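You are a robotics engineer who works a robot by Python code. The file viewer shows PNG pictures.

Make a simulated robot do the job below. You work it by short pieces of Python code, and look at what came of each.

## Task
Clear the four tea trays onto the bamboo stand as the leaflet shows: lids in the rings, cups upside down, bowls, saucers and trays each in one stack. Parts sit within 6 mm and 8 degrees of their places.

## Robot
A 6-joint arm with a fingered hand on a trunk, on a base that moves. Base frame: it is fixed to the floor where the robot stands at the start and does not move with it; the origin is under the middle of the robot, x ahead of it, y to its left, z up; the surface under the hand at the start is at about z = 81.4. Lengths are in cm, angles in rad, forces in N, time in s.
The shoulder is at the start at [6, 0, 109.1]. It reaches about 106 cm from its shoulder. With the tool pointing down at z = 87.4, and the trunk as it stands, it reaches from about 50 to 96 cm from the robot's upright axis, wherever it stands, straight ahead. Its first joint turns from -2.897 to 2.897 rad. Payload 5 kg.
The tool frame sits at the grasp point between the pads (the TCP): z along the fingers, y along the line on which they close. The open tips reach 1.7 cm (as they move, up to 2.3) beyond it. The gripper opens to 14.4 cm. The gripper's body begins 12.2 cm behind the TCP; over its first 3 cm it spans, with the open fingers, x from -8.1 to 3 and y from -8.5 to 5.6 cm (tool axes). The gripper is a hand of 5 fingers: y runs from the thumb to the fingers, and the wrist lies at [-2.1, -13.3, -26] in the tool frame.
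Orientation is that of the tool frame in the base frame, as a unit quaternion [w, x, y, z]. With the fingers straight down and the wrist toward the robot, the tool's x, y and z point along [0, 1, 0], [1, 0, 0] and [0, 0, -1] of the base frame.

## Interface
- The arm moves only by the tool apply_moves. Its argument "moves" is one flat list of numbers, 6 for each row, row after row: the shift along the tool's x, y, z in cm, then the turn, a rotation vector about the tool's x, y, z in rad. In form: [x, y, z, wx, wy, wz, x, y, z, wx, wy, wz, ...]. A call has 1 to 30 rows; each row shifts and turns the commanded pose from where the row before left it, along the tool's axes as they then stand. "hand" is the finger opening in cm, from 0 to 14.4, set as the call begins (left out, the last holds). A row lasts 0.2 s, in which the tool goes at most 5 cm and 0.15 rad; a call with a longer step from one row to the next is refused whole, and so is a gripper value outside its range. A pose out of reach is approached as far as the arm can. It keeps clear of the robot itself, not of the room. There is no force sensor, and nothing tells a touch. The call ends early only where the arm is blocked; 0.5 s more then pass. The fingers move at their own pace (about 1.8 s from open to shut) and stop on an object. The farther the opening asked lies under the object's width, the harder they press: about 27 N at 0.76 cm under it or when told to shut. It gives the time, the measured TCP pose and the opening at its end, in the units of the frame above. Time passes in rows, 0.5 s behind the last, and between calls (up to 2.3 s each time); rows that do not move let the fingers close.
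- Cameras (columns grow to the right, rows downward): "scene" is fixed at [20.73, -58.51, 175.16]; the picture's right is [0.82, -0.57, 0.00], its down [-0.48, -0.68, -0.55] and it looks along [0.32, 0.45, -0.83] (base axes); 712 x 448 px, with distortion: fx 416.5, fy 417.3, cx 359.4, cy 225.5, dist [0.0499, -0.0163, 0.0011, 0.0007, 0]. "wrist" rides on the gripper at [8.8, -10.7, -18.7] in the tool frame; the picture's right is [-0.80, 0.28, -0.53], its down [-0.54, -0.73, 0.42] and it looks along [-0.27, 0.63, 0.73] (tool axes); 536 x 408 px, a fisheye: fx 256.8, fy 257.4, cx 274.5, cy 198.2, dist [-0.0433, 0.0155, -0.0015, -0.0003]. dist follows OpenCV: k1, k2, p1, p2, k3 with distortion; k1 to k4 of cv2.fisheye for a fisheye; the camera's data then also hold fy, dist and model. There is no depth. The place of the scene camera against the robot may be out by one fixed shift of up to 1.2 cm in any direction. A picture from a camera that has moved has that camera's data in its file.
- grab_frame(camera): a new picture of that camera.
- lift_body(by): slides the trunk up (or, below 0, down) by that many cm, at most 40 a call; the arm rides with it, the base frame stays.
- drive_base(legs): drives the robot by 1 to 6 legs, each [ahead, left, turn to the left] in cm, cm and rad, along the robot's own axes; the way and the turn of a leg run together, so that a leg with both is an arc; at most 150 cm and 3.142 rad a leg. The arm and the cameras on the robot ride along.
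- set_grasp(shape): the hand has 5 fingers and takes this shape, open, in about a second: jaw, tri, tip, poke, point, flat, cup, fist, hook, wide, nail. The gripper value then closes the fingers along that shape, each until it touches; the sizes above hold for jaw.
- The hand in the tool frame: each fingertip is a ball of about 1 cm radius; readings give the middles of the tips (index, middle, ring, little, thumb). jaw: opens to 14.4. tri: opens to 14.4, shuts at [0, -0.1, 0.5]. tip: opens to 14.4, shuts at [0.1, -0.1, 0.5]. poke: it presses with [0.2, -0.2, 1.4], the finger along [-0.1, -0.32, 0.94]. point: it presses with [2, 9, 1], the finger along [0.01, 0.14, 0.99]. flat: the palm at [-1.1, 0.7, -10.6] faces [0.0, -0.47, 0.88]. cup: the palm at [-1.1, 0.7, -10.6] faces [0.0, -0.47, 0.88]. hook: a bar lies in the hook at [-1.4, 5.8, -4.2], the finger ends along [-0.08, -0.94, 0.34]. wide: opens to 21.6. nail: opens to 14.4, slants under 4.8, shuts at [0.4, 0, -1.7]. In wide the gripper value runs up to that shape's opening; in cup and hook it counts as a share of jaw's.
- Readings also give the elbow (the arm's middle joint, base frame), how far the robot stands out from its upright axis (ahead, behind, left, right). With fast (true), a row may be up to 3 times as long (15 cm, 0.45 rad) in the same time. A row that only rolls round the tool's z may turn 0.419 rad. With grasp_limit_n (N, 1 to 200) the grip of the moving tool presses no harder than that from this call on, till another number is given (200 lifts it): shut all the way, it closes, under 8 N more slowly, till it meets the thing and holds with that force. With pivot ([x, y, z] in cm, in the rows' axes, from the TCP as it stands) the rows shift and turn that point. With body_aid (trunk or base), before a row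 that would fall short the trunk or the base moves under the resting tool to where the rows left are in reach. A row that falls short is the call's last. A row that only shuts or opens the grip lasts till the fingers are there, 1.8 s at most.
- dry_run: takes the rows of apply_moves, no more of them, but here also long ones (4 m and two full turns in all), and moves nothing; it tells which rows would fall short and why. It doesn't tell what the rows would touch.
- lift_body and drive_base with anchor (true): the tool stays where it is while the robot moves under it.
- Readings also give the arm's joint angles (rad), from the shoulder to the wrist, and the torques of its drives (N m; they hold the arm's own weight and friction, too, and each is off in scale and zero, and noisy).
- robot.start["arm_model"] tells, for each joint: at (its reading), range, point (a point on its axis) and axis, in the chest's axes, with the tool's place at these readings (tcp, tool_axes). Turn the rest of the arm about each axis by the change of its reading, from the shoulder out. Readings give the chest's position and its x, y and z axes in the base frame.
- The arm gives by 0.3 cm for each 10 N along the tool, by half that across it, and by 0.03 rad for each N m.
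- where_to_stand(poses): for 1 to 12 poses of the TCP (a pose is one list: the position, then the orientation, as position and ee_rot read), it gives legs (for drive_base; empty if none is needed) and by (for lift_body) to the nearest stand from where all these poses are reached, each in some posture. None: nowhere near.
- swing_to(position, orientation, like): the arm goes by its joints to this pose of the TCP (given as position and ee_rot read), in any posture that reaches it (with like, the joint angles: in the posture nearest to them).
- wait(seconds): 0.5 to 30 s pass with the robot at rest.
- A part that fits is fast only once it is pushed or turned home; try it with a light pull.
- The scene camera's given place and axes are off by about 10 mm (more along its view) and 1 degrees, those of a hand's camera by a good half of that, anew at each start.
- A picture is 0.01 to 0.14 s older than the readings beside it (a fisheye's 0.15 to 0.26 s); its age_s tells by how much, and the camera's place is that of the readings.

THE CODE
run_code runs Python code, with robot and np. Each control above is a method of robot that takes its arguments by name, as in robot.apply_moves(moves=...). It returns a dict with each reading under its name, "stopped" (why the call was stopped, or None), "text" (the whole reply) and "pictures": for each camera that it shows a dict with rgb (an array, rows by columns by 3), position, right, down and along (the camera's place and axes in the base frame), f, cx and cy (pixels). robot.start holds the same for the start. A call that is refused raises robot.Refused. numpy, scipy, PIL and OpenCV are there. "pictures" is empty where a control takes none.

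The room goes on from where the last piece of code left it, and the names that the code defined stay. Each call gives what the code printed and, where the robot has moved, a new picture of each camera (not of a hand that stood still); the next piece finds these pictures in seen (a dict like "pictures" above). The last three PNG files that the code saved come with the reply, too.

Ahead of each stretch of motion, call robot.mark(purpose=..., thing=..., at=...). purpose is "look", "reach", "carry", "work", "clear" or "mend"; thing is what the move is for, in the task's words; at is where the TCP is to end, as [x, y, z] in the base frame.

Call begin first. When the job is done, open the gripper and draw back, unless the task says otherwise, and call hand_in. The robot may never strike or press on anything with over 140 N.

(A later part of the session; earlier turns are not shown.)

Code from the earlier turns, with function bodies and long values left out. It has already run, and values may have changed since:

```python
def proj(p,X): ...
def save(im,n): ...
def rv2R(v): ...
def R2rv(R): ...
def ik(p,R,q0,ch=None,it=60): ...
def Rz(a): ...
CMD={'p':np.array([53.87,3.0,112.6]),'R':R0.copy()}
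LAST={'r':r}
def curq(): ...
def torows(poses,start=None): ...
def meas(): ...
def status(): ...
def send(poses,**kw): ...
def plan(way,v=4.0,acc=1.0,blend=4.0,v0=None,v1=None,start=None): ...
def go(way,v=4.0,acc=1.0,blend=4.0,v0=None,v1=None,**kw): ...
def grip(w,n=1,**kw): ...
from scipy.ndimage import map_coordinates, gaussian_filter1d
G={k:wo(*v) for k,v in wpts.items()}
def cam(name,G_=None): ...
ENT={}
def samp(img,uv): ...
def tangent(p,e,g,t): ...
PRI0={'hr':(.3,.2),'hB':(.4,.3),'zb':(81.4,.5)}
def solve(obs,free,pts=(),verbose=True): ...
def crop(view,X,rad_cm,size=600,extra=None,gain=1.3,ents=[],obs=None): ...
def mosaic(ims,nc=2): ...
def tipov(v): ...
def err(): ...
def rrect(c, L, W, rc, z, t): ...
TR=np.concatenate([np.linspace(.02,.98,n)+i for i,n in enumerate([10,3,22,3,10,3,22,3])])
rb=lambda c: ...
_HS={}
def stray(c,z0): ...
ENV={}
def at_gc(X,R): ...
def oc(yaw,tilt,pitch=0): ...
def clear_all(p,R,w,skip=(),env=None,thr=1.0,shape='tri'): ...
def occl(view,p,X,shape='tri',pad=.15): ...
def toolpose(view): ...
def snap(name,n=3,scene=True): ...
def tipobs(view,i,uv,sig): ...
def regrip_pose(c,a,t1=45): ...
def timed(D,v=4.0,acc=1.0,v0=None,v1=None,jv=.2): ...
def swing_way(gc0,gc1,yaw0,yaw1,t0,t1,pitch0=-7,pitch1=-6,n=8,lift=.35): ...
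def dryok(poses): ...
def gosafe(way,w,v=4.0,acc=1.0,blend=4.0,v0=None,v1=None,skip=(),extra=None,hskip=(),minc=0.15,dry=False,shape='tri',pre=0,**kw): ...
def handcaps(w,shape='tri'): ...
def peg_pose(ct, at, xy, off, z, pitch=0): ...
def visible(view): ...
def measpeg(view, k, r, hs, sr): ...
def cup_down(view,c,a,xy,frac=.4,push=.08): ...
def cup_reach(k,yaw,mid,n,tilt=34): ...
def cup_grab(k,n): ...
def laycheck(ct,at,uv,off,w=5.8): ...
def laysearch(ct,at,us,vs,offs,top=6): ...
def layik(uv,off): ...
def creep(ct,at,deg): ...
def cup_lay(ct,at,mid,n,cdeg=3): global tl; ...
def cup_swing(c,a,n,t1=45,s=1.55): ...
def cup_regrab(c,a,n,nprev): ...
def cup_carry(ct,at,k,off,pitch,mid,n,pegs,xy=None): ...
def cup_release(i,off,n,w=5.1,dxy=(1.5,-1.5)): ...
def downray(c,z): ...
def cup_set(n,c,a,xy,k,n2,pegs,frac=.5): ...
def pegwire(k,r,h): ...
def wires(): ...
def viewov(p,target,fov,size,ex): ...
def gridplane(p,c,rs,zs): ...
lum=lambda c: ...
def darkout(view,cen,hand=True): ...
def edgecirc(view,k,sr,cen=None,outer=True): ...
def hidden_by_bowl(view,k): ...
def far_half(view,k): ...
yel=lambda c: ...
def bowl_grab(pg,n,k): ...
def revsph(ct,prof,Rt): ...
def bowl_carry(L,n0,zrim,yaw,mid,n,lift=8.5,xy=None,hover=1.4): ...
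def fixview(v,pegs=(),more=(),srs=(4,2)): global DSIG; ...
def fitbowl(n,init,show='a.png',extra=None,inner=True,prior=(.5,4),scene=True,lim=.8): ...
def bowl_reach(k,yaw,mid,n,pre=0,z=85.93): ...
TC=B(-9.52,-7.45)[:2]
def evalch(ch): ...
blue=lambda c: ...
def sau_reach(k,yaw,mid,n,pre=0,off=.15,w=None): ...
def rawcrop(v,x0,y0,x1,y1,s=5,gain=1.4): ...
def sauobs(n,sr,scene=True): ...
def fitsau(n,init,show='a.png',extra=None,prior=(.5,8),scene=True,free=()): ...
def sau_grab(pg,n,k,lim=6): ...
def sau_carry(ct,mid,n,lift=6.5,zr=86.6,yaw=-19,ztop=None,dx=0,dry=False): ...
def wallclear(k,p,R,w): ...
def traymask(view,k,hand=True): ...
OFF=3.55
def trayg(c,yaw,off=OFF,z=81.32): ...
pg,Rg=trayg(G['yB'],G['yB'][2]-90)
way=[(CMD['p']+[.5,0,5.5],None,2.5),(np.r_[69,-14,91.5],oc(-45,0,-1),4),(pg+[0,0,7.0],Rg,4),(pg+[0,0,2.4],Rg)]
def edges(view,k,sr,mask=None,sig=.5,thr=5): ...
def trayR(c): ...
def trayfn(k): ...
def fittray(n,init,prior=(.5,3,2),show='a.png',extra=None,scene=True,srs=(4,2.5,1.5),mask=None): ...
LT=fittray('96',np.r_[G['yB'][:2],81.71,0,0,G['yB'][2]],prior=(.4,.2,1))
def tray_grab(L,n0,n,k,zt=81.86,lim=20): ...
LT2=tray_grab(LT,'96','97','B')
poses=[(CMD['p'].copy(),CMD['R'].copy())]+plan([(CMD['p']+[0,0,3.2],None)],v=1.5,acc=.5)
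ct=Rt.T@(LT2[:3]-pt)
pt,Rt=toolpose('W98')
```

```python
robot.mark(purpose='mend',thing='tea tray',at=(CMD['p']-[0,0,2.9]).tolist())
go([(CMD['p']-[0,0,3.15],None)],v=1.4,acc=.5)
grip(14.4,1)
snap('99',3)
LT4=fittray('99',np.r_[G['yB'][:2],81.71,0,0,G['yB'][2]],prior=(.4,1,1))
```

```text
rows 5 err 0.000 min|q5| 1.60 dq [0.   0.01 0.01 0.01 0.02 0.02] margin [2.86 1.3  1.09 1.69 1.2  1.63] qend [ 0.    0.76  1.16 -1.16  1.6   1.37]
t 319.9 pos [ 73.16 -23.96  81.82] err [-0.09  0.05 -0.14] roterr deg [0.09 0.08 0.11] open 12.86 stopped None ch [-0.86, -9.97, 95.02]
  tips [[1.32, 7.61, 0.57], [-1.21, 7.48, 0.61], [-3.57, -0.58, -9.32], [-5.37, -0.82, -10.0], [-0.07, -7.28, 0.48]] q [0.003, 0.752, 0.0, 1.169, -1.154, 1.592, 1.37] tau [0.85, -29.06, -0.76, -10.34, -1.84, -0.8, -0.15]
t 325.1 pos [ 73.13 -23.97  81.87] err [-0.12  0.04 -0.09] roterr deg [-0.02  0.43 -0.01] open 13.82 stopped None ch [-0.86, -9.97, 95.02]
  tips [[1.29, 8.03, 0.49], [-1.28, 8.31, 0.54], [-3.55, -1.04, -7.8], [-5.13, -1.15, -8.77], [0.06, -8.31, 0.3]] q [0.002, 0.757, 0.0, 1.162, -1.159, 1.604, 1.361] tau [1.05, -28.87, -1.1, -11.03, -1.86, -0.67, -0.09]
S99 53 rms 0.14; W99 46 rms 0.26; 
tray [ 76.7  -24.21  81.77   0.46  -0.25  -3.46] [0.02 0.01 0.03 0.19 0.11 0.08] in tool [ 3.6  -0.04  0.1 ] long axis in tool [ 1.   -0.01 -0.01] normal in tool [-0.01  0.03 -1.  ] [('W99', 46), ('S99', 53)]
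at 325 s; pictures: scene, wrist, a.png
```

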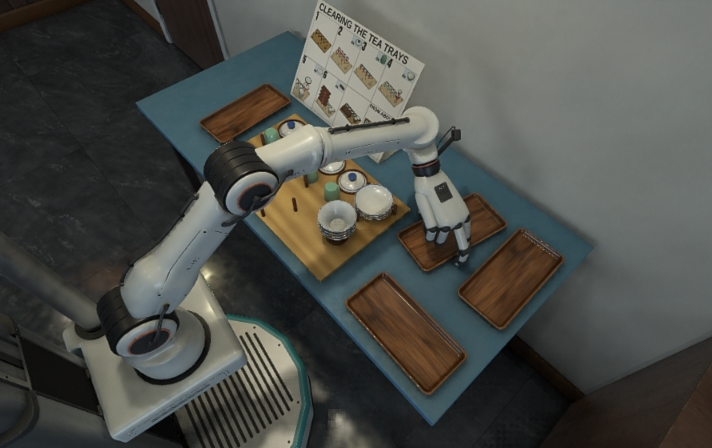

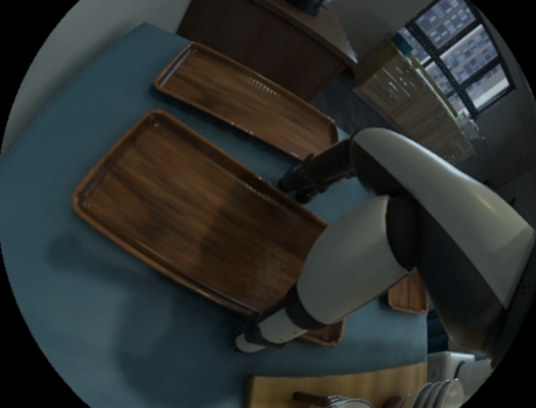

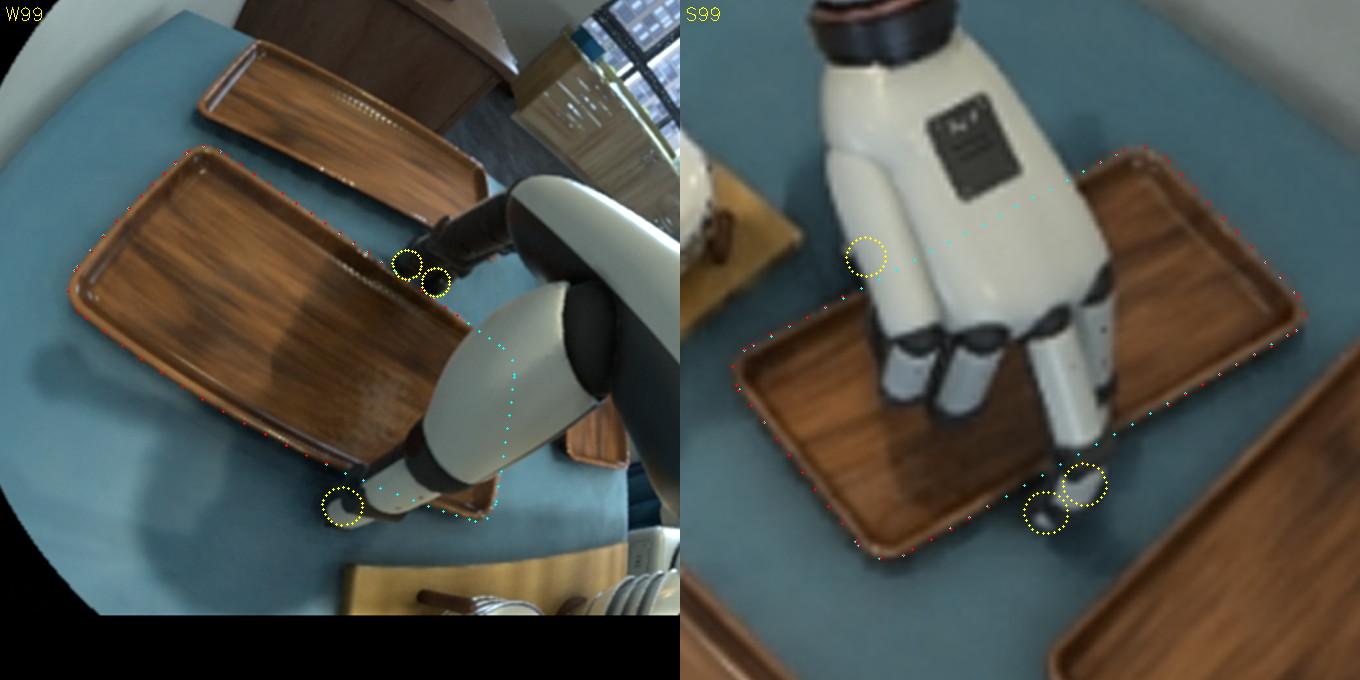

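```python
OFF=3.65
def trayg(c,yaw,off=None,z=81.6,tilt=-5):
    off=OFF if off is None else off
    R=oc(yaw,tilt,-1); R0_=oc(yaw,0,0); return at_gc(np.r_[c[:2],z]-R0_[:,0]*off+R0_[:,1]*.0,R),R
pn,Rn=trayg(LT4,LT4[5]-90); print(pn,meas()[0],err())
go([(pn-err()*.7,Rn)],v=1.5,acc=.6)
grip(0.0,2,grasp_limit_n=200)
snap('100',2)
LT2=fittray('100',LT4,prior=(.3,2,1),show='b.png')
```

```text
[ 73.11 -23.98  82.15] [ 73.13 -23.97  81.87] [-0.12  0.04 -0.09]
rows 5 err 0.000 min|q5| 1.60 dq [0.   0.02 0.04 0.01 0.04 0.05] margin [2.86 1.23 1.   1.66 1.12 1.64] qend [ 0.    0.83  1.04 -1.2   1.74  1.21]
t 326.3 pos [ 73.15 -23.96  82.29] err [-0.04  0.05  0.08] roterr deg [ 0.16  0.24 -0.18] open 13.82 stopped None ch [-0.84, -9.97, 95.01]
  tips [[1.29, 8.03, 0.49], [-1.28, 8.31, 0.54], [-3.55, -1.04, -7.8], [-5.13, -1.15, -8.77], [0.06, -8.31, 0.3]] q [0.005, 0.826, 0.0, 1.037, -1.196, 1.74, 1.204] tau [1.62, -29.13, -0.68, -10.5, -1.91, -0.75, -0.12]
t 327.4 pos [ 73.09 -23.89  82.19] err [-0.1   0.12 -0.02] roterr deg [ 0.16  0.24 -0.06] open 12.94 stopped None ch [-0.86, -9.97, 95.02]
  tips [[1.19, 7.51, 0.7], [-1.21, 7.42, 0.48], [-3.66, -1.0, -8.01], [-5.14, -1.2, -8.9], [0.06, -7.52, 0.4]] q [0.005, 0.824, 0.0, 1.038, -1.194, 1.738, 1.206] tau [1.75, -29.17, -1.2, -10.31, -1.9, -0.71, -0.01]
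S100 50 rms 0.18; W100 46 rms 0.17; 
tray [ 76.74 -23.87  81.69   0.31  -0.23  -3.6 ] [0.02 0.01 0.03 0.21 0.11 0.09] in tool [ 3.67 -0.27  0.17] long axis in tool [ 1.    0.   -0.09] normal in tool [-0.09  0.02 -1.  ] [('W100', 46), ('S100', 50)]
at 327 s; pictures: scene, wrist, b.png
```

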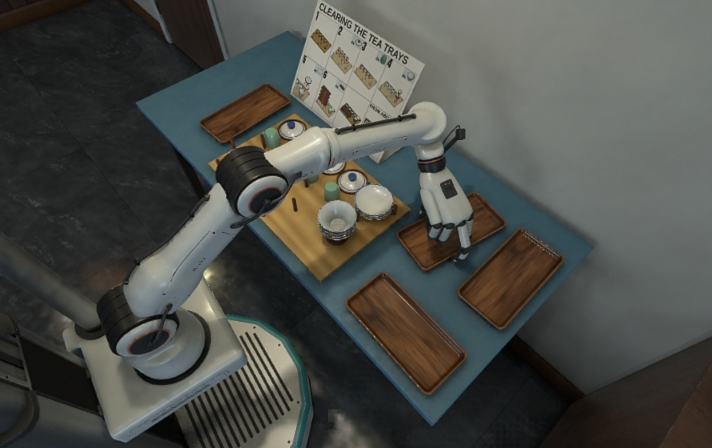

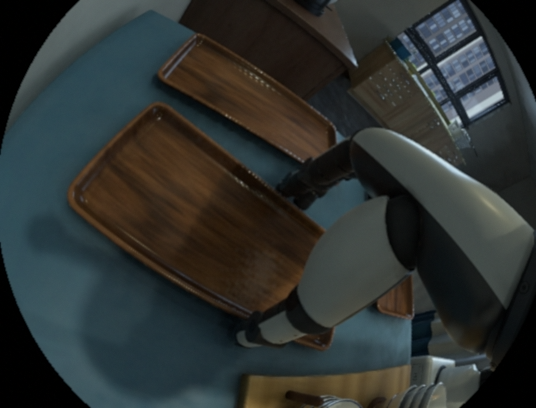

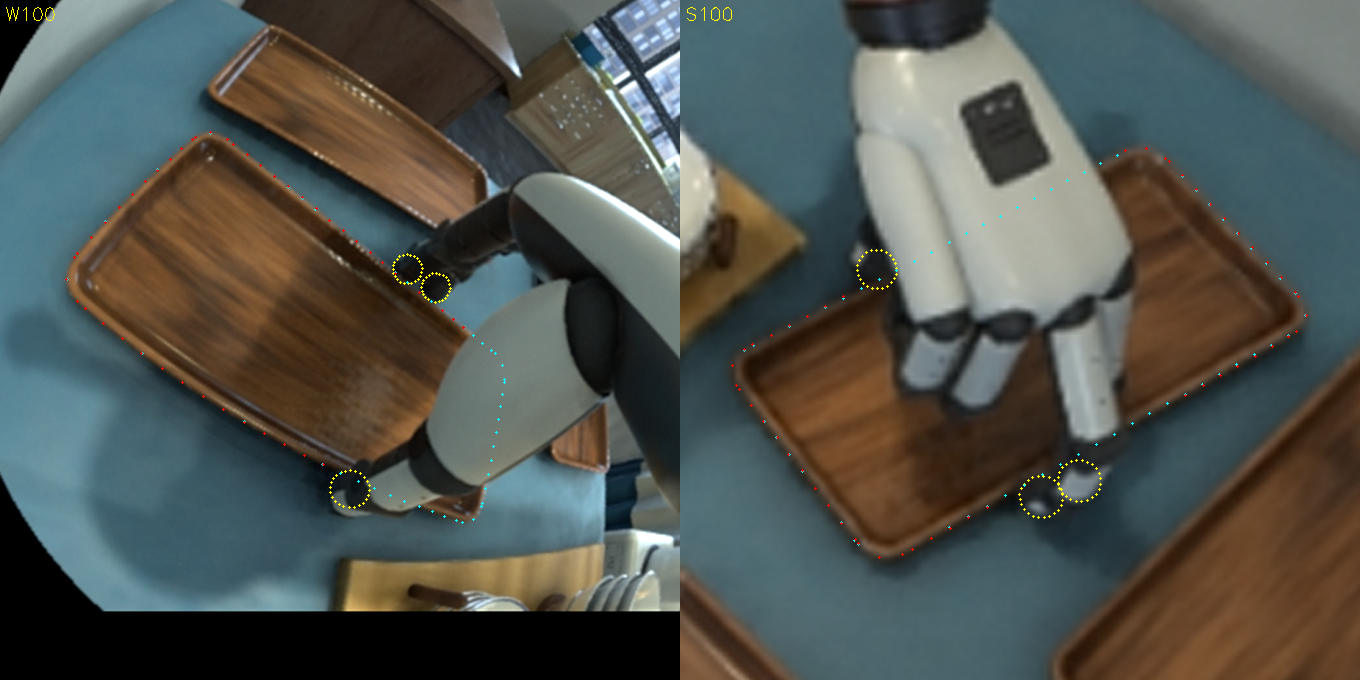

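```python
robot.mark(purpose='carry',thing='tea tray',at=[44.6,15.2,83.5])
poses=[(CMD['p'].copy(),CMD['R'].copy())]+plan([(CMD['p']+[0,0,3.2],None)],v=1.5,acc=.5)
send(poses)
snap('101',3); pt,Rt=toolpose('W100'); ct=Rt.T@(LT2[:3]-pt); pt,Rt=toolpose('W101')
LT3=fittray('101',np.r_[pt+Rt@ct,0,2,LT2[5]],prior=(.5,5,2),srs=(7,4,2.5,1.5))
```

```text
t 329.1 pos [ 73.04 -23.94  85.46] err [-0.15  0.07  0.05] roterr deg [0.05 0.13 0.06] open 6.17 stopped None ch [-0.86, -9.97, 95.01]
  tips [[1.18, 6.09, 0.47], [-1.26, 4.01, 0.51], [-3.51, -1.03, -7.88], [-5.09, -1.26, -8.74], [0.06, -3.0, 0.44]] q [0.005, 0.805, 0.0, 0.993, -1.222, 1.806, 1.136] tau [1.36, -28.63, -0.52, -11.02, -1.96, -0.83, -0.08]
S101 34 rms 0.21; W101 8 rms 0.07; 
tray [ 75.75 -23.84  84.41  -2.33  -1.01  -6.46] [0.16 0.16 0.39 0.64 0.22 0.2 ] in tool [ 2.77 -0.26  0.8 ] long axis in tool [ 0.99  0.05 -0.11] normal in tool [-0.11 -0.02 -0.99] [('W101', 8), ('S101', 34)]
at 330 s; pictures: scene, wrist, a.png
```

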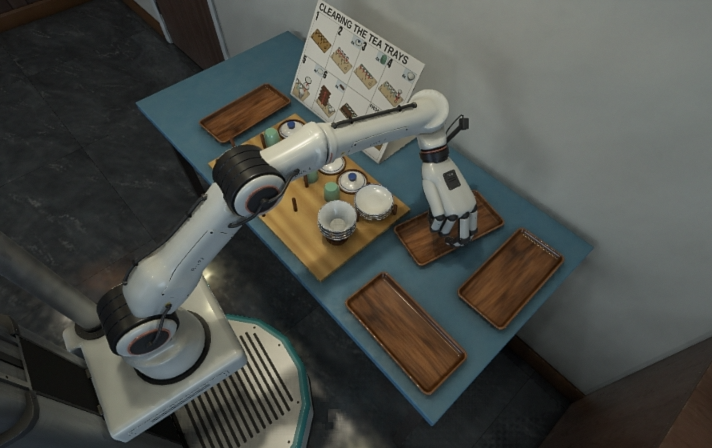

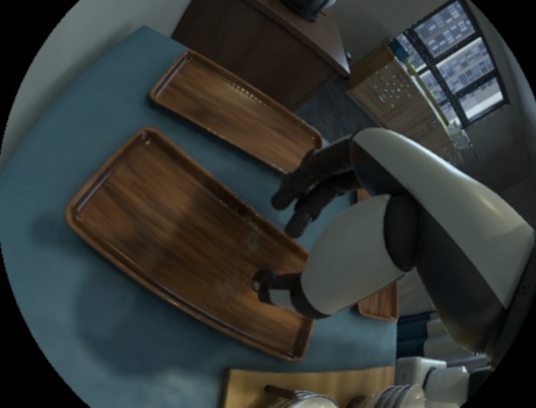

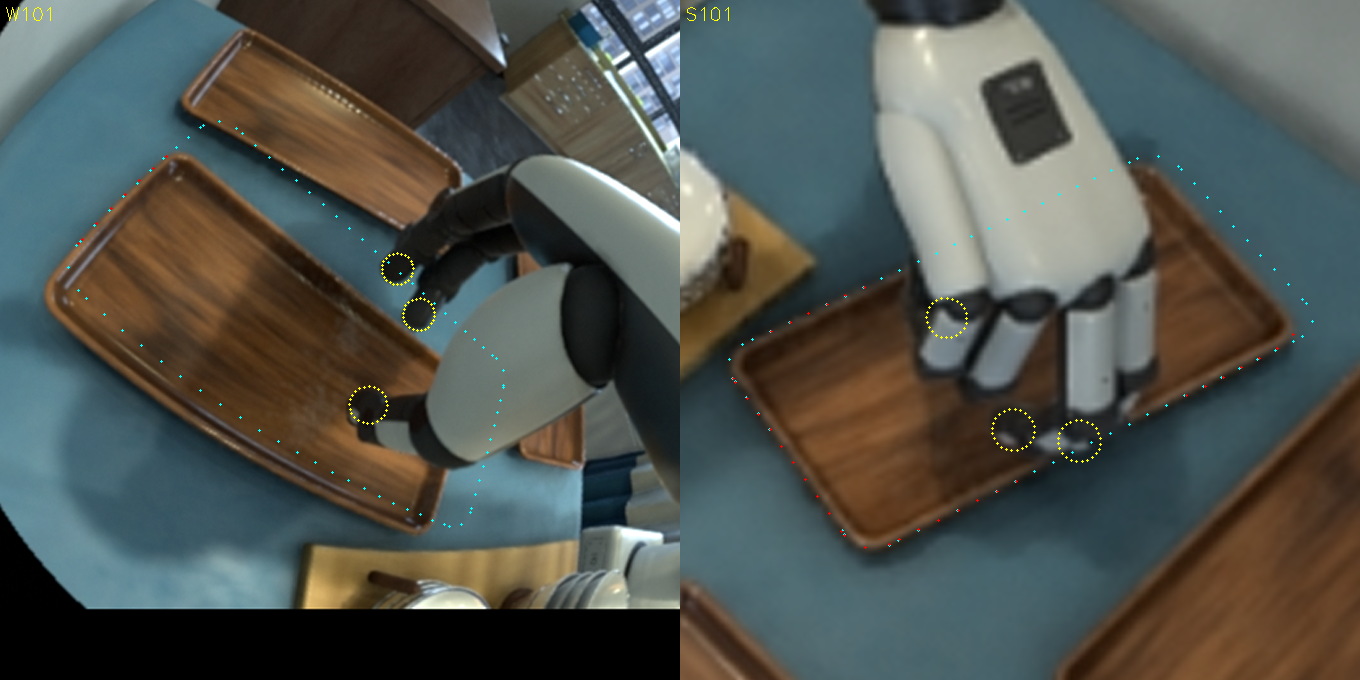

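```python
snap('102',3)
LTB=fittray('102',np.r_[76.3,-23.0,81.71,0,0,-6.3],prior=(.6,.3,2),srs=(7,4,2.5,1.5))
G['yB']=np.r_[LTB[:2],LTB[5]]; ENV['yB']=stray(G['yB'],80.1)
def tg(c,yaw,off,z): 
    R=oc(yaw,0,-1); return at_gc(np.r_[c[:2],z],R)-R[:,0]*off,R
def chain(ch,verbose=False):
    # follow the postures from B round to the stand, then to the other trays
    q=curq(); out={}
    def mv(q,a,b,n=8):
        for s in np.linspace(0,1,n+1)[1:]:
            p,R=tg(a[0]+(b[0]-a[0])*s,a[1]+(b[1]-a[1])*s,-2.0,a[2]+(b[2]-a[2])*s); q,e,_=ik(p,R,q,ch,30)
        return q,e
    Bp=(G['yB'][:2],G['yB'][2]-90,81.4); q,e=mv(q,Bp,Bp,3); out['B']=(q,e)
    Th=(TC,-172.2,93); q,e=mv(q,Bp,Th); out['T^']=(q,e); qh=q
    out['T']=mv(q,Th,(TC,-172.2,82.7),2)
    for k,y in (('C',-81),('A',-173.9),('L',-79.3)):
        q,e=mv(qh,Th,(G['y'+k][:2],y,88)); out[k+'^']=(q,e); out[k]=mv(q,(G['y'+k][:2],y,88),(G['y'+k][:2],y,81.4),2)
    return out
for ch in ([-0.9,-10,95],[2,-3,95],[2,3,100],[3,0,104]):
    print(ch)
    for k,(q,e) in chain(np.array(ch,float)).items(): print('   ',k,'%.3f'%e,q)
```

```text
S102 46 rms 0.22; W102 55 rms 0.14; 
tray [ 76.85 -22.78  81.74   0.01  -0.09  -5.89] [0.02 0.01 0.02 0.16 0.13 0.07] in tool [ 4.03 -1.43  3.34] long axis in tool [ 1.    0.04 -0.09] normal in tool [-0.09  0.02 -1.  ] [('W102', 55), ('S102', 46)]
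[-0.9, -10, 95]
    B 0.000 [-0.01  1.01  0.73 -1.24  1.83  1.19]
    T^ 0.000 [-0.53  0.49  1.3  -0.79  2.58  2.51]
    T 0.000 [-0.53  0.56  1.44 -0.53  2.19  2.73]
    C^ 0.016 [ 0.25  1.35  0.03 -1.19  1.88  0.49]
    C 1.514 [ 0.25  1.56  0.1  -1.59  2.35 -0.2 ]
    A^ 0.000 [ 0.42  0.61  1.24 -1.23  2.39  1.71]
    A 0.000 [ 0.42  0.66  1.32 -1.08  2.17  1.89]
    L^ 2.020 [-1.32  2.06  0.03 -2.16  2.2  -3.  ]
    L 1.921 [-1.33  2.06  0.03 -2.19  2.13 -3.  ]
[2, -3, 95]
    B 0.000 [ 0.09  0.88  0.95 -1.17  1.65  1.25]
    T^ 0.000 [-0.45  0.32  1.54 -0.76  2.47  2.5 ]
    T 0.000 [-0.45  0.41  1.68 -0.52  2.09  2.7 ]
    C^ 0.000 [ 0.35  1.13  0.35 -1.06  1.6   0.63]
    C 0.000 [ 0.35  1.07  0.61 -1.02  1.39  0.83]
    A^ 0.000 [ 0.54  0.63  1.2  -1.26  2.34  1.63]
    A 0.000 [ 0.54  0.68  1.29 -1.12  2.13  1.81]
    L^ 2.087 [-1.28  2.06  0.03 -2.39  2.11 -3.  ]
    L 1.901 [-1.31  2.06  0.03 -2.1   2.22 -3.  ]
[2, 3, 100]
    B 0.000 [ 0.17  0.95  0.95 -1.14  1.51  1.29]
    T^ 0.000 [-0.34  0.29  1.71 -0.68  2.25  2.53]
    T 0.000 [-0.34  0.42  1.81 -0.49  1.91  2.69]
    C^ 0.038 [ 0.43  1.35  0.07 -1.03  1.62  0.52]
    C 0.000 [ 0.43  1.34  0.24 -0.99  1.44  0.68]
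    A^ 0.000 [ 0.61  0.78  1.09 -1.23  2.24  1.64]
    A 0.000 [ 0.61  0.84  1.15 -1.12  2.06  1.8 ]
    L^ 0.000 [-0.94  0.89  0.89 -1.32  2.3   1.48]
    L 0.000 [-0.94  0.94  0.96 -1.2   2.11  1.65]
[3, 0, 104]
    B 0.000 [ 0.13  0.94  1.06 -1.13  1.44  1.42]
    T^ 0.000 [-0.4   0.34  1.75 -0.55  2.1   2.66]
    T 0.000 [-0.4   0.48  1.82 -0.4   1.79  2.78]
    C^ 0.000 [ 0.39  1.09  0.64 -0.99  1.31  0.85]
    C 0.000 [ 0.39  1.14  0.71 -0.99  1.19  0.97]
    A^ 0.000 [ 0.59  0.73  1.27 -1.1   2.06  1.82]
    A 0.000 [ 0.59  0.81  1.31 -1.02  1.91  1.95]
    L^ 0.000 [-0.98  1.01  0.79 -1.31  2.3   1.51]
    L 0.000 [-0.98  1.07  0.84 -1.19  2.13  1.67]
at 332 s; pictures: a.png
```

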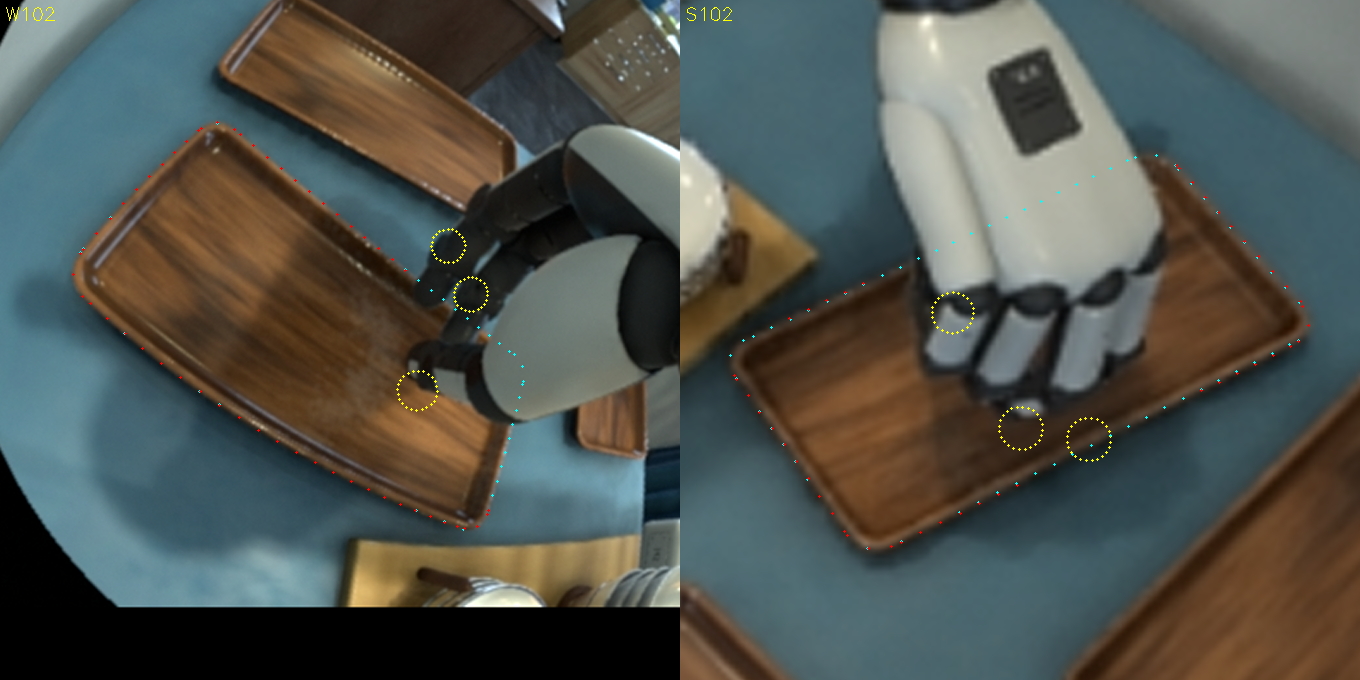

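```python
def tg(c,yaw,off,z,tilt=7): 
    R=oc(yaw,tilt,-1); return at_gc(np.r_[c[:2],z]-oc(yaw,0,0)[:,0]*off,R),R
def chain(ch):
    q=curq(); out={}; allq=[]
    def mv(q,a,b,n=8):
        for s in np.linspace(0,1,n+1)[1:]:
            p,R=tg(a[0]+(b[0]-a[0])*s,a[1]+(b[1]-a[1])*s,-2.0,a[2]+(b[2]-a[2])*s); q,e,_=ik(p,R,q,ch,30); allq.append(np.r_[q,e])
        return q,e
    Bp=(G['yB'][:2],G['yB'][2]-90,81.4); q,e=mv(q,Bp,Bp,1); out['B']=(q,e)
    Bh=(Bp[0],Bp[1],92); q,e=mv(q,Bp,Bh,2)
    Th=(TC,-172.2,94); q,e=mv(q,Bh,Th,5); out['T^']=(q,e); qh=q
    out['T']=mv(q,Th,(TC,-172.2,82.7),2)
    for k,y in (('C',-81),('A',-173.9),('L',-79.3)):
        q,e=mv(qh,Th,(G['y'+k][:2],y,89),5); out[k+'^']=(q,e); out[k]=mv(q,(G['y'+k][:2],y,89),(G['y'+k][:2],y,81.4),1)
    return out,np.array(allq)
res=[]
for x in (0,3,6):
  for y in (-4,0,4):
    for z in (102,106,110,114):
        o,Q=chain(np.array([x,y,z],float))
        if Q[:,6].max()<1e-3:
            m=[Q[:,2].min()-.3,2.45-Q[:,4].max(),3.0-Q[:,5].max()]
            res.append((round(min(m),2),x,y,z,np.round(m,2)))
for r in sorted(res,key=lambda r:-r[0])[:12]: print(r)
```

```text
(np.float64(0.18), 3, 4, 102, array([0.41, 0.18, 0.18]))
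(np.float64(0.14), 6, 4, 102, array([0.63, 0.22, 0.14]))
(np.float64(0.13), 0, 0, 106, array([0.36, 0.16, 0.13]))
(np.float64(0.13), 0, 4, 110, array([0.17, 0.37, 0.13]))
(np.float64(0.13), 3, 4, 106, array([0.47, 0.31, 0.13]))
(np.float64(0.09), 0, 0, 110, array([0.4 , 0.27, 0.09]))
(np.float64(0.09), 0, 4, 106, array([0.09, 0.26, 0.17]))
(np.float64(0.09), 0, 4, 114, array([0.14, 0.48, 0.09]))
(np.float64(0.09), 3, 0, 102, array([0.56, 0.09, 0.13]))
(np.float64(0.09), 3, 0, 106, array([0.61, 0.22, 0.09]))
(np.float64(0.09), 3, 4, 110, array([0.5 , 0.43, 0.09]))
(np.float64(0.09), 6, 0, 102, array([0.74, 0.14, 0.09]))
at 332 s; pictures: none, as the robot has not moved
```

```python
robot.mark(purpose='mend',thing='tea tray',at=[78.8,-23.0,82.0])
r=robot.lift_body(by=9,anchor=True); LAST['r']=r; print(r['stopped']); status()
r=robot.drive_base(legs=[[3.9,13.8,0]],anchor=True); LAST['r']=r; print(r['stopped']); status()
r=robot.set_grasp(shape='jaw'); LAST['r']=r; print(r['text'])
snap('103',3)
```

```text
None
t 333.6 pos [ 73.18 -24.05  85.29] err [-0.01 -0.04 -0.12] roterr deg [ 0.16  0.24 -0.06] open 0.0 stopped None ch [-0.74, -9.88, 103.9]
  tips [[1.23, 0.75, 0.43], [-1.15, 0.53, 0.4], [-3.63, -0.77, -9.1], [-5.17, -0.81, -9.88], [0.09, -0.37, 0.28]] q [0.005, 0.876, 0.0, 1.089, -1.159, 1.63, 1.316] tau [1.23, -29.7, -0.37, -9.56, -1.74, -0.31, -0.08]
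None
t 336.9 pos [ 73.09 -23.93  85.44] err [-0.1   0.08  0.03] roterr deg [ 0.16  0.13 -0.06] open 0.0 stopped None ch [2.92, 3.89, 104.04]
  tips [[1.23, 0.75, 0.43], [-1.15, 0.53, 0.4], [-3.49, -0.63, -9.3], [-5.3, -0.78, -9.93], [0.09, -0.37, 0.28]] q [0.215, 0.798, 0.0, 1.225, -1.129, 1.417, 1.286] tau [1.08, -27.96, -1.06, -10.52, -1.87, -0.44, -0.02]
time: 337.8
position: [73.07, -24.06, 85.4]
ee_rot: [0.007, 0.998, -0.031, -0.045]
opening: 13.65
shape: jaw
fingertips: [[0.85, 7.71, 0.53], [-1.46, 7.69, 0.66], [-3.91, 7.13, 0.23], [-6.23, 6.35, -2.0], [-0.06, -8.07, 0.31]]
joint angles: [0.213, 0.798, 0.0, 1.227, -1.129, 1.415, 1.288]
joint torques: [0.74, -28.54, -0.35, -10.34, -1.79, -0.53, -0.09]
elbow: [36.53, -2.33, 125.96]
trunk travel left (down, up): [-44.9, 14.1]
robot x, y, heading: [3.13, 4.07, -0.002]
stands out: [83.4, 31.9, 31.9, 38.3]
chest position: [3.06, 3.76, 104.06]
chest axes: [[1.0, 0.0001, -0.0016], [-0.0001, 1.0, 0.0002], [0.0016, -0.0002, 1.0]]
at 338 s; pictures: scene, wrist
```

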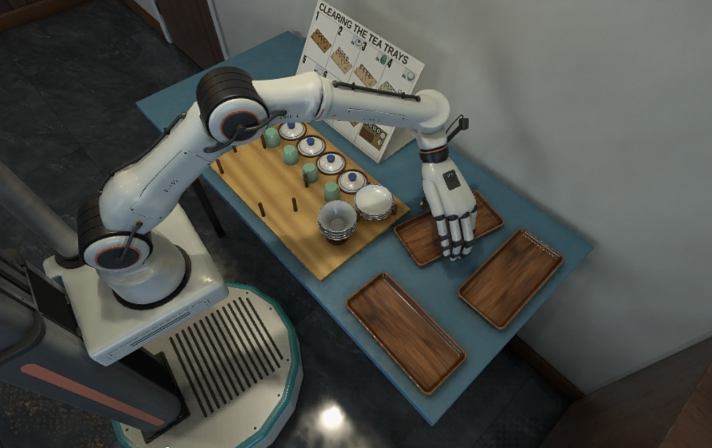

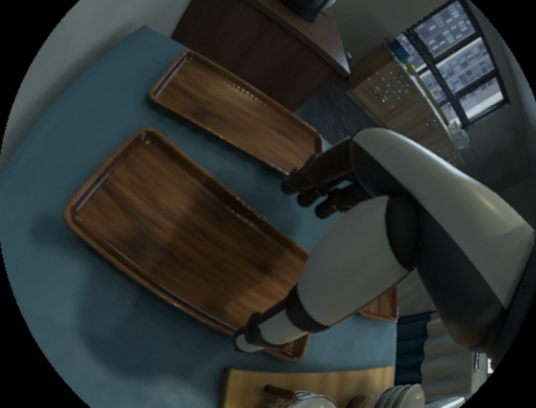

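```python
handcaps_tri=handcaps
def handcaps(w,shape='jaw'):
    h=w/2+1.0; C=[]
    for n,a,ra,b,rb_ in handcaps_tri(w,'tri'):
        if n in('ring','little'): continue
        a=a.copy(); b=b.copy()
        if n in('index','middle'):
            for c in (a,b): c[0]-=.35*np.clip((c[2]+9.5)/10,0,1)
        C.append((n,a,ra,b,rb_))
    def ch(name,pts):
        for (a,ra),(b,rb_) in zip(pts[:-1],pts[1:]): C.append((name,np.array(a,float),ra,np.array(b,float),rb_))
    ch('ring',[((-3.9,h+.1,0),1.0),((-3.9,h+.7,-2.2),1.1),((-3.9,h+.1,-5.5),1.25),((-3.7,4.8,-10),1.4)])
    ch('little',[((-6.1,h-.2,-2.6),1.0),((-6.2,h-.2,-4.5),1.1),((-6.3,h-1.4,-7),1.2),((-6.2,3,-11),1.3)])
    if w<13.5: ch('little',[((-6,1.4,-1.7),1.0),((-6.1,3.5,-3),1.1),((-6.2,4.8,-6),1.2),((-6.2,3,-11),1.3)])
    return C
_HS.clear()
fixview('W103',pegs=())
LTB=fittray('103',np.r_[G['yB'][:2],81.71,0,0,G['yB'][2]],prior=(.4,.3,1))
def trayg(c,yaw,off=2.0,z=81.4,tilt=7,pitch=-1,dy=0):
    R=oc(yaw,tilt,pitch); R0_=oc(yaw,0,0); return at_gc(np.r_[c[:2],z]+R0_[:,0]*off+R0_[:,1]*dy,R),R
for off in (1.6,1.8,2.0,2.2,2.4,2.6):
    out=[]
    for w in (12.8,13.9,14.4):
        p,R=trayg(TC,-172.2,off,z=82.7); out.append(clear_all(p,R,w,skip=('board','table'),thr=1.5)[:1])
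    print(off,out)
for tilt in (5,7,9):
    R=oc(0,tilt,-1); tp=np.array([[.9,7.5,.55],[-1.6,7.5,.62],[-3.9,7.6,.05],[0,-7.4,.42]]); print(tilt,'ball heights rel. TCP',(tp@R.T)[:,2])
```

```text
W103 1 rms 0.04; 
W103 [-0.01  0.02 -0.02 -0.02 -0.    0.01] tool shift [ 0.    0.04 -0.  ] [('S2', 1)]
S103 42 rms 0.15; W103 50 rms 0.13; 
tray [ 76.89 -22.81  81.74   0.14  -0.16  -6.04] [0.02 0.01 0.03 0.2  0.12 0.08] in tool [ 4.02 -1.47  3.29] long axis in tool [ 0.99  0.04 -0.09] normal in tool [-0.09  0.02 -1.  ] [('W103', 50), ('S103', 42)]
1.6 [[(0.15, 'cup2', 'thumb')], [(-0.1, 'cup2', 'thumb')], [(-0.2, 'cup2', 'thumb')]]
1.8 [[(0.3, 'cup2', 'thumb')], [(0.07, 'cup2', 'thumb')], [(-0.03, 'cup2', 'thumb')]]
2.0 [[(0.45, 'cup2', 'thumb')], [(0.23, 'cup2', 'thumb')], [(0.14, 'cup2', 'thumb')]]
2.2 [[(0.61, 'cup2', 'thumb')], [(0.4, 'cup2', 'thumb')], [(0.32, 'cup2', 'thumb')]]
2.4 [[(0.78, 'cup2', 'thumb')], [(0.57, 'cup2', 'thumb')], [(0.49, 'cup2', 'thumb')]]
2.6 [[(0.94, 'cup2', 'thumb')], [(0.75, 'cup2', 'thumb')], [(0.67, 'cup2', 'thumb')]]
5 ball heights rel. TCP [-0.34 -0.63 -0.26 -0.55]
7 ball heights rel. TCP [-0.31 -0.68 -0.39 -0.55]
9 ball heights rel. TCP [-0.27 -0.73 -0.53 -0.54]
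at 338 s; pictures: a.png
```

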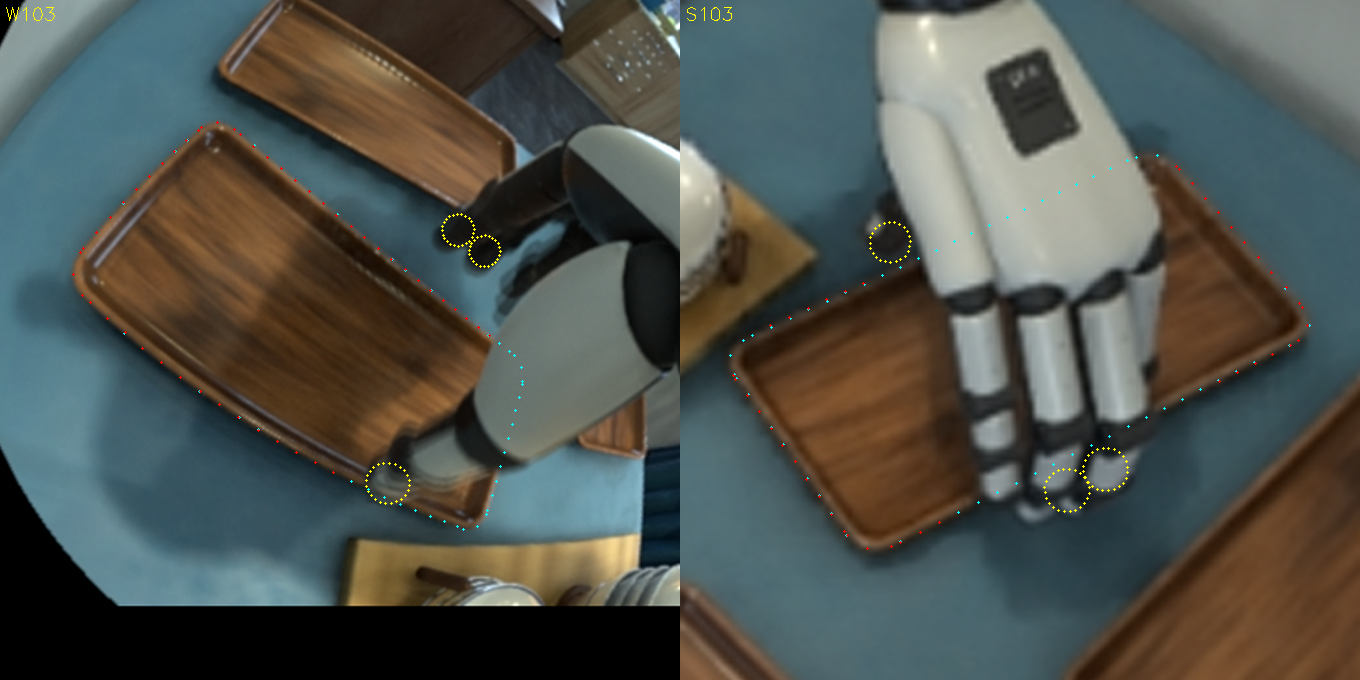

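```python
TILT=7; PITCH=-1.6; ZG=81.79
def trayg(c,yaw,off=2.3,zt=ZG,dy=0.08):
    R=oc(yaw,TILT,PITCH); R0_=oc(yaw,0,0)
    p=np.r_[c[:2],0]+R0_[:,0]*off+R0_[:,1]*dy-R@np.array([0,0,.45]); p[2]=zt
    return p,R
pg,Rg=trayg(LTB,LTB[5]-90)
print(pg,clear_all(pg,Rg,14.4,thr=2))
robot.mark(purpose='reach',thing='tea tray',at=pg.tolist())
gosafe([(pg+[0,0,2.6],Rg)],14.4,v=3,acc=.9,hand=14.4)
snap('104',3)
LT=fittray('104',LTB,prior=(.4,.2,1))
```

```text
[ 79.11 -23.12  81.79] [(-0.09, 'table', 'thumb'), (0.56, 'yB', 'thumb')]
rows 5 err 0.000 min|q5| 1.26 dq [0.01 0.01 0.01 0.   0.05 0.09] margin [2.65 1.21 1.16 1.73 1.45 1.44] qend [ 0.18  0.85  1.19 -1.13  1.26  1.56]
clear [1.76, 1.55, 1.37, 1.34, 1.35] (1.34, 'yB', 'thumb')
t 339.7 pos [ 79.08 -23.19  84.4 ] err [-0.03 -0.07  0.01] roterr deg [ 0.05  0.25 -0.38] open 13.78 stopped None ch [3.08, 3.77, 104.06]
  tips [[0.8, 8.12, 0.52], [-1.52, 8.18, 0.55], [-3.9, 8.21, 0.14], [-6.08, 7.97, -2.77], [0.0, -8.28, 0.28]] q [0.187, 0.846, 0.0, 1.183, -1.121, 1.271, 1.545] tau [1.25, -29.71, -1.42, -10.26, -1.89, -0.7, -0.08]
S104 41 rms 0.37; W104 47 rms 0.25; 
tray [ 76.98 -22.85  81.75   0.14  -0.43  -6.04] [0.01 0.01 0.02 0.14 0.13 0.08] in tool [-2.4  -0.19  2.4 ] long axis in tool [ 0.99 -0.01  0.11] normal in tool [ 0.11  0.03 -0.99] [('W104', 47), ('S104', 41)]
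at 340 s; pictures: scene, wrist, a.png
```

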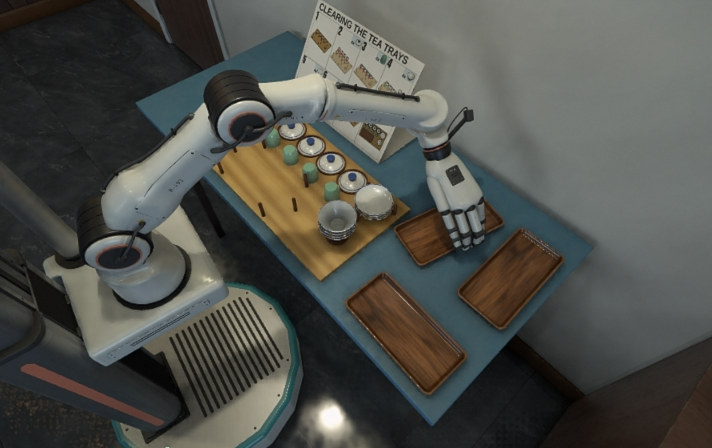

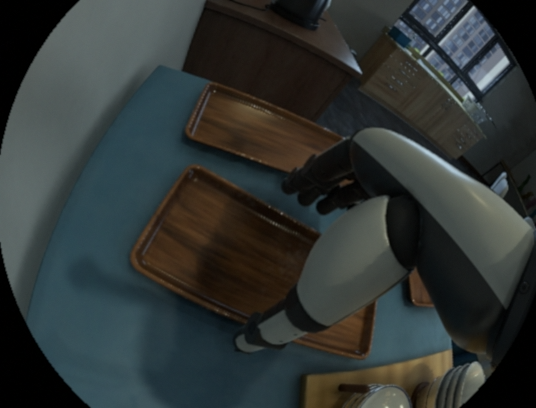

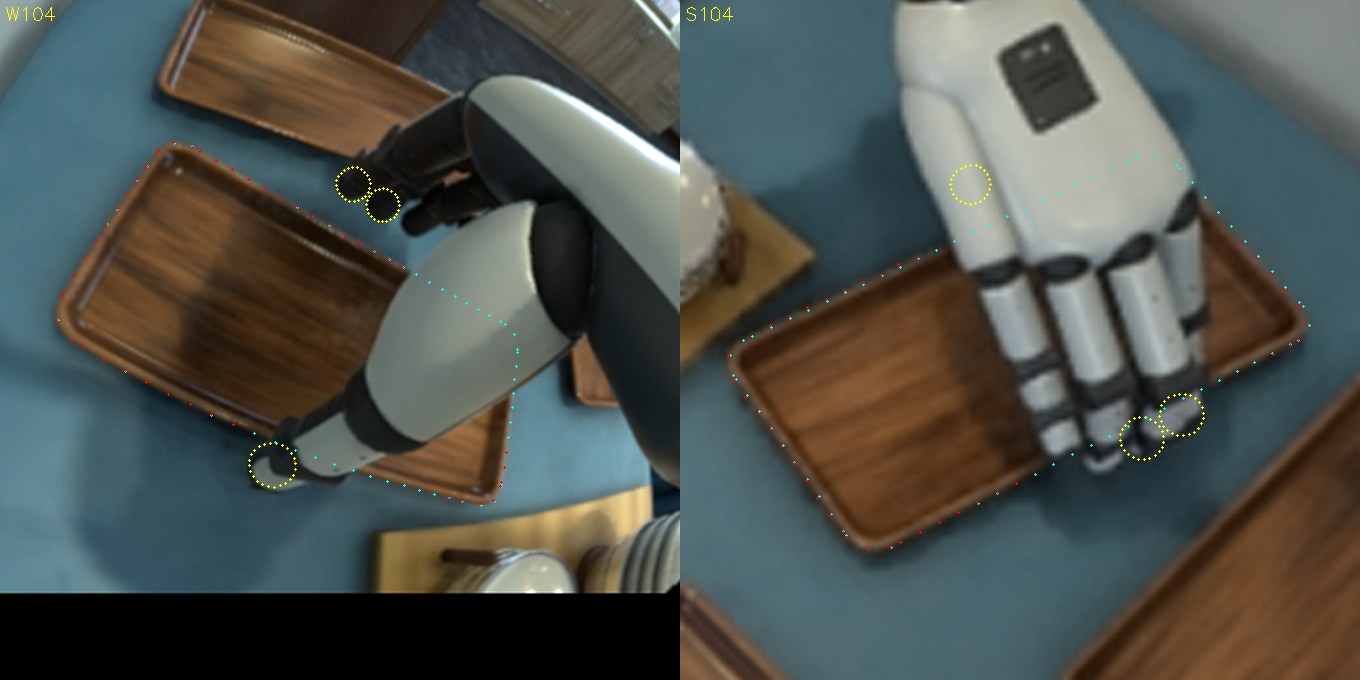

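```python
pT,RT=trayg(TC,-172.2,zt=83.1)
ps=[(pg+[0,0,10],Rg),(np.r_[(pg[:2]+pT[:2])/2,95],oc(-134,TILT,PITCH)),(pT+[0,0,11],RT),(pT+[0,0,5],RT),(pT,RT)]
print(robot.dry_run(moves=[float(x) for x in torows(ps).ravel()])['text'])
assert dryok(ps)
def tray_grab(L,n0,n,k,off=2.3,lim=14):
    pt,Rt=toolpose('W'+n0); yawn=np.degrees(np.arctan2(Rt[1,1],Rt[0,1]))
    yaw=L[5]+90+180*np.round((yawn-L[5]-90)/180)
    pn,Rn=trayg(L,yaw,off); pm,Rm=meas()
    e=pt-CMD['p']; er=R2rv(Rm@CMD['R'].T)
    pn=pn-e*[.9,.9,.6]; Rn=rv2R(-er*.7)@Rn
    print('shift',pn-CMD['p'],'turn',np.degrees(R2rv(Rn@CMD['R'].T)))
    go([(pn,Rn)],v=1.8,acc=.6)
    assert abs(err()[2])<.35
    grip(0.0,2,grasp_limit_n=lim)
    snap(n); del ENV['y'+k]
    return fittray(n,L,prior=(.3,2,1))
LT2=tray_grab(LT,'104','105','B')
```

```text
every row is in reach
fingertips at the last pose, as now bent (base frame): [[36.4, 14.7, 83.1], [36.0, 17.0, 82.7], [35.7, 19.3, 83.0], [35.6, 21.9, 85.5], [52.6, 17.7, 82.8]]
shift [ 0.15  0.04 -2.62] turn [-0.04 -0.17  0.26]
rows 4 err 0.000 min|q5| 1.22 dq [0.   0.01 0.01 0.01 0.02 0.02] margin [2.68 1.18 1.15 1.73 1.59 1.39] qend [ 0.18  0.88  1.2  -1.13  1.22  1.61]
t 343.4 pos [ 79.13 -23.04  81.77] err [-0.13  0.04 -0.  ] roterr deg [ 0.02 -0.02  0.05] open 13.78 stopped None ch [3.07, 3.77, 104.06]
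  tips [[0.8, 8.12, 0.52], [-1.52, 8.18, 0.55], [-3.9, 8.21, 0.14], [-6.08, 7.97, -2.77], [0.0, -8.28, 0.28]] q [0.183, 0.876, 0.0, 1.203, -1.129, 1.216, 1.604] tau [0.89, -30.21, -0.62, -10.44, -1.82, -0.53, -0.19]
t 344.5 pos [ 79.13 -23.01  81.79] err [-0.13  0.07  0.02] roterr deg [ 0.02 -0.02  0.05] open 12.97 stopped None ch [3.06, 3.77, 104.06]
  tips [[0.83, 7.57, 0.57], [-1.54, 7.61, 0.55], [-3.92, 7.63, 0.08], [-6.13, 7.19, -2.27], [-0.01, -7.26, 0.49]] q [0.183, 0.876, 0.0, 1.203, -1.129, 1.216, 1.604] tau [1.66, -30.47, -0.65, -10.58, -1.82, -0.68, -0.13]
S105 41 rms 0.21; W105 42 rms 0.13; 
tray [ 76.88 -22.76  81.74   0.07  -0.21  -6.22] [0.01 0.01 0.02 0.22 0.17 0.07] in tool [-2.28 -0.06 -0.23] long axis in tool [0.99 0.01 0.12] normal in tool [ 0.12  0.03 -0.99] [('W105', 42), ('S105', 41)]
at 345 s; pictures: scene, wrist, a.png
```

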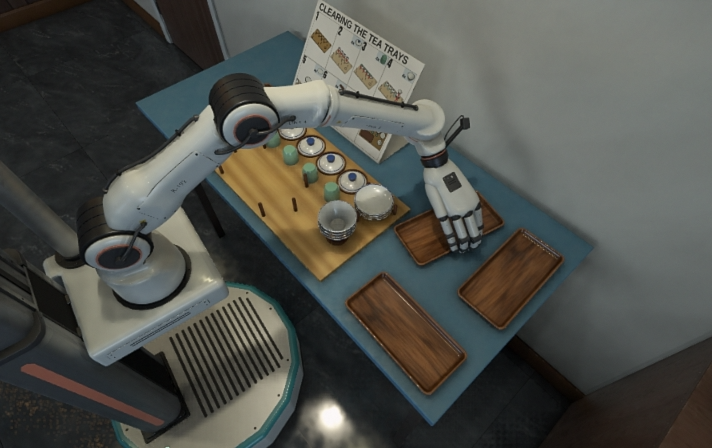

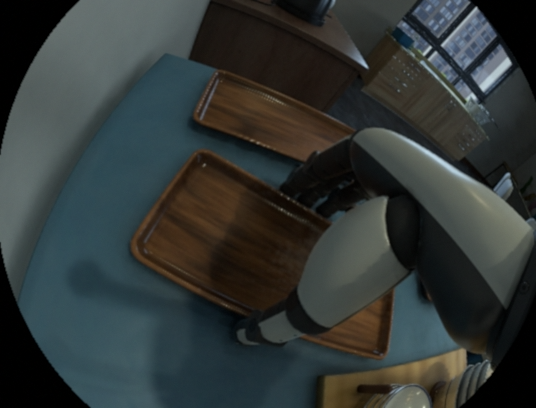

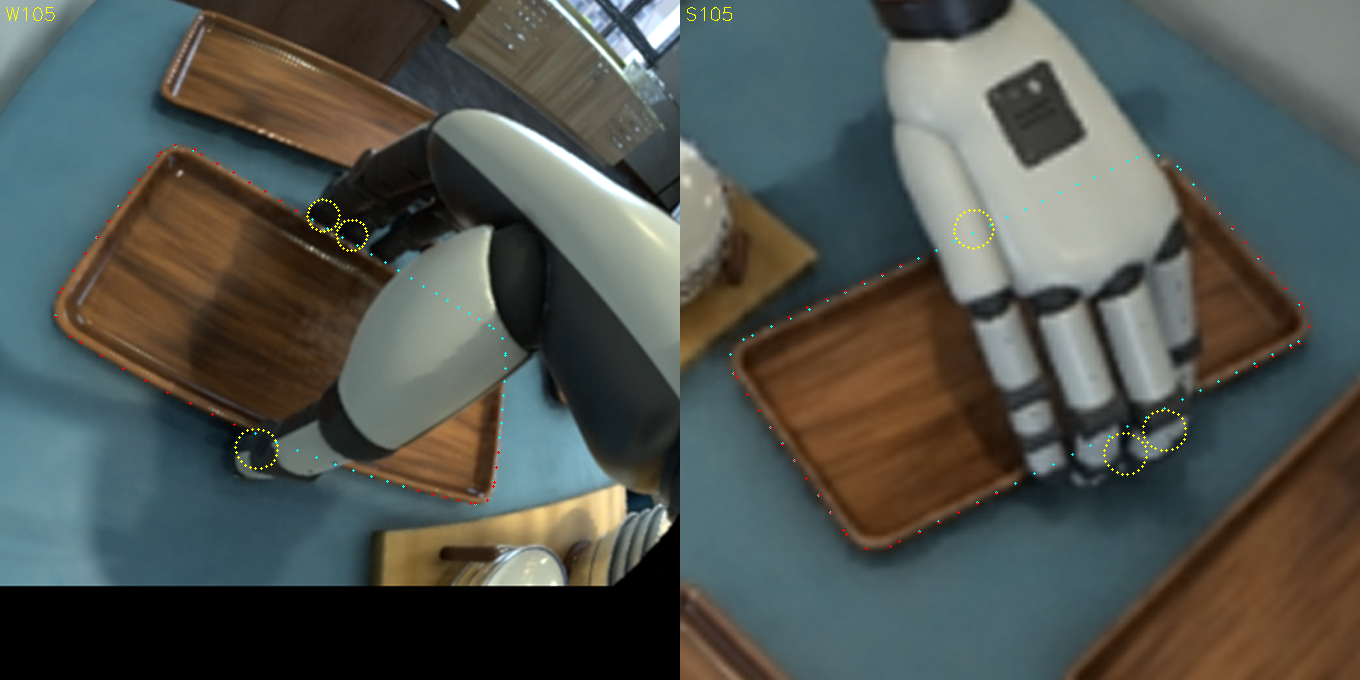

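```python
robot.mark(purpose='carry',thing='tea tray',at=pT.tolist())
poses=[(CMD['p'].copy(),CMD['R'].copy())]+plan([(CMD['p']+[0,0,2.5],None)],v=1.3,acc=.45)
send(poses)
snap('106',3); pt,Rt=toolpose('W105'); ct=Rt.T@(LT2[:3]-pt); pt,Rt=toolpose('W106')
LT3=fittray('106',np.r_[pt+Rt@ct,0,0,LT2[5]],prior=(.5,5,2),srs=(7,4,2.5,1.5))
```

```text
t 346.2 pos [ 79.28 -23.16  84.19] err [ 0.02 -0.08 -0.08] roterr deg [ 0.02 -0.02  0.16] open 12.83 stopped None ch [3.08, 3.77, 104.06]
  tips [[0.85, 7.6, 0.48], [-1.6, 7.6, 0.44], [-3.89, 7.48, -0.05], [-6.13, 7.19, -2.27], [0.05, -7.38, 0.45]] q [0.185, 0.841, 0.0, 1.197, -1.124, 1.25, 1.56] tau [0.9, -30.95, -0.47, -11.53, -2.07, -0.69, -0.01]
S106 41 rms 0.43; W106 41 rms 0.24; 
tray [ 76.96 -22.92  84.17   0.03  -1.67  -6.37] [0.02 0.02 0.02 0.23 0.18 0.08] in tool [-2.31  0.01 -0.23] long axis in tool [1.   0.01 0.1 ] normal in tool [ 0.1   0.03 -0.99] [('W106', 41), ('S106', 41)]
at 346 s; pictures: scene, wrist, a.png
```

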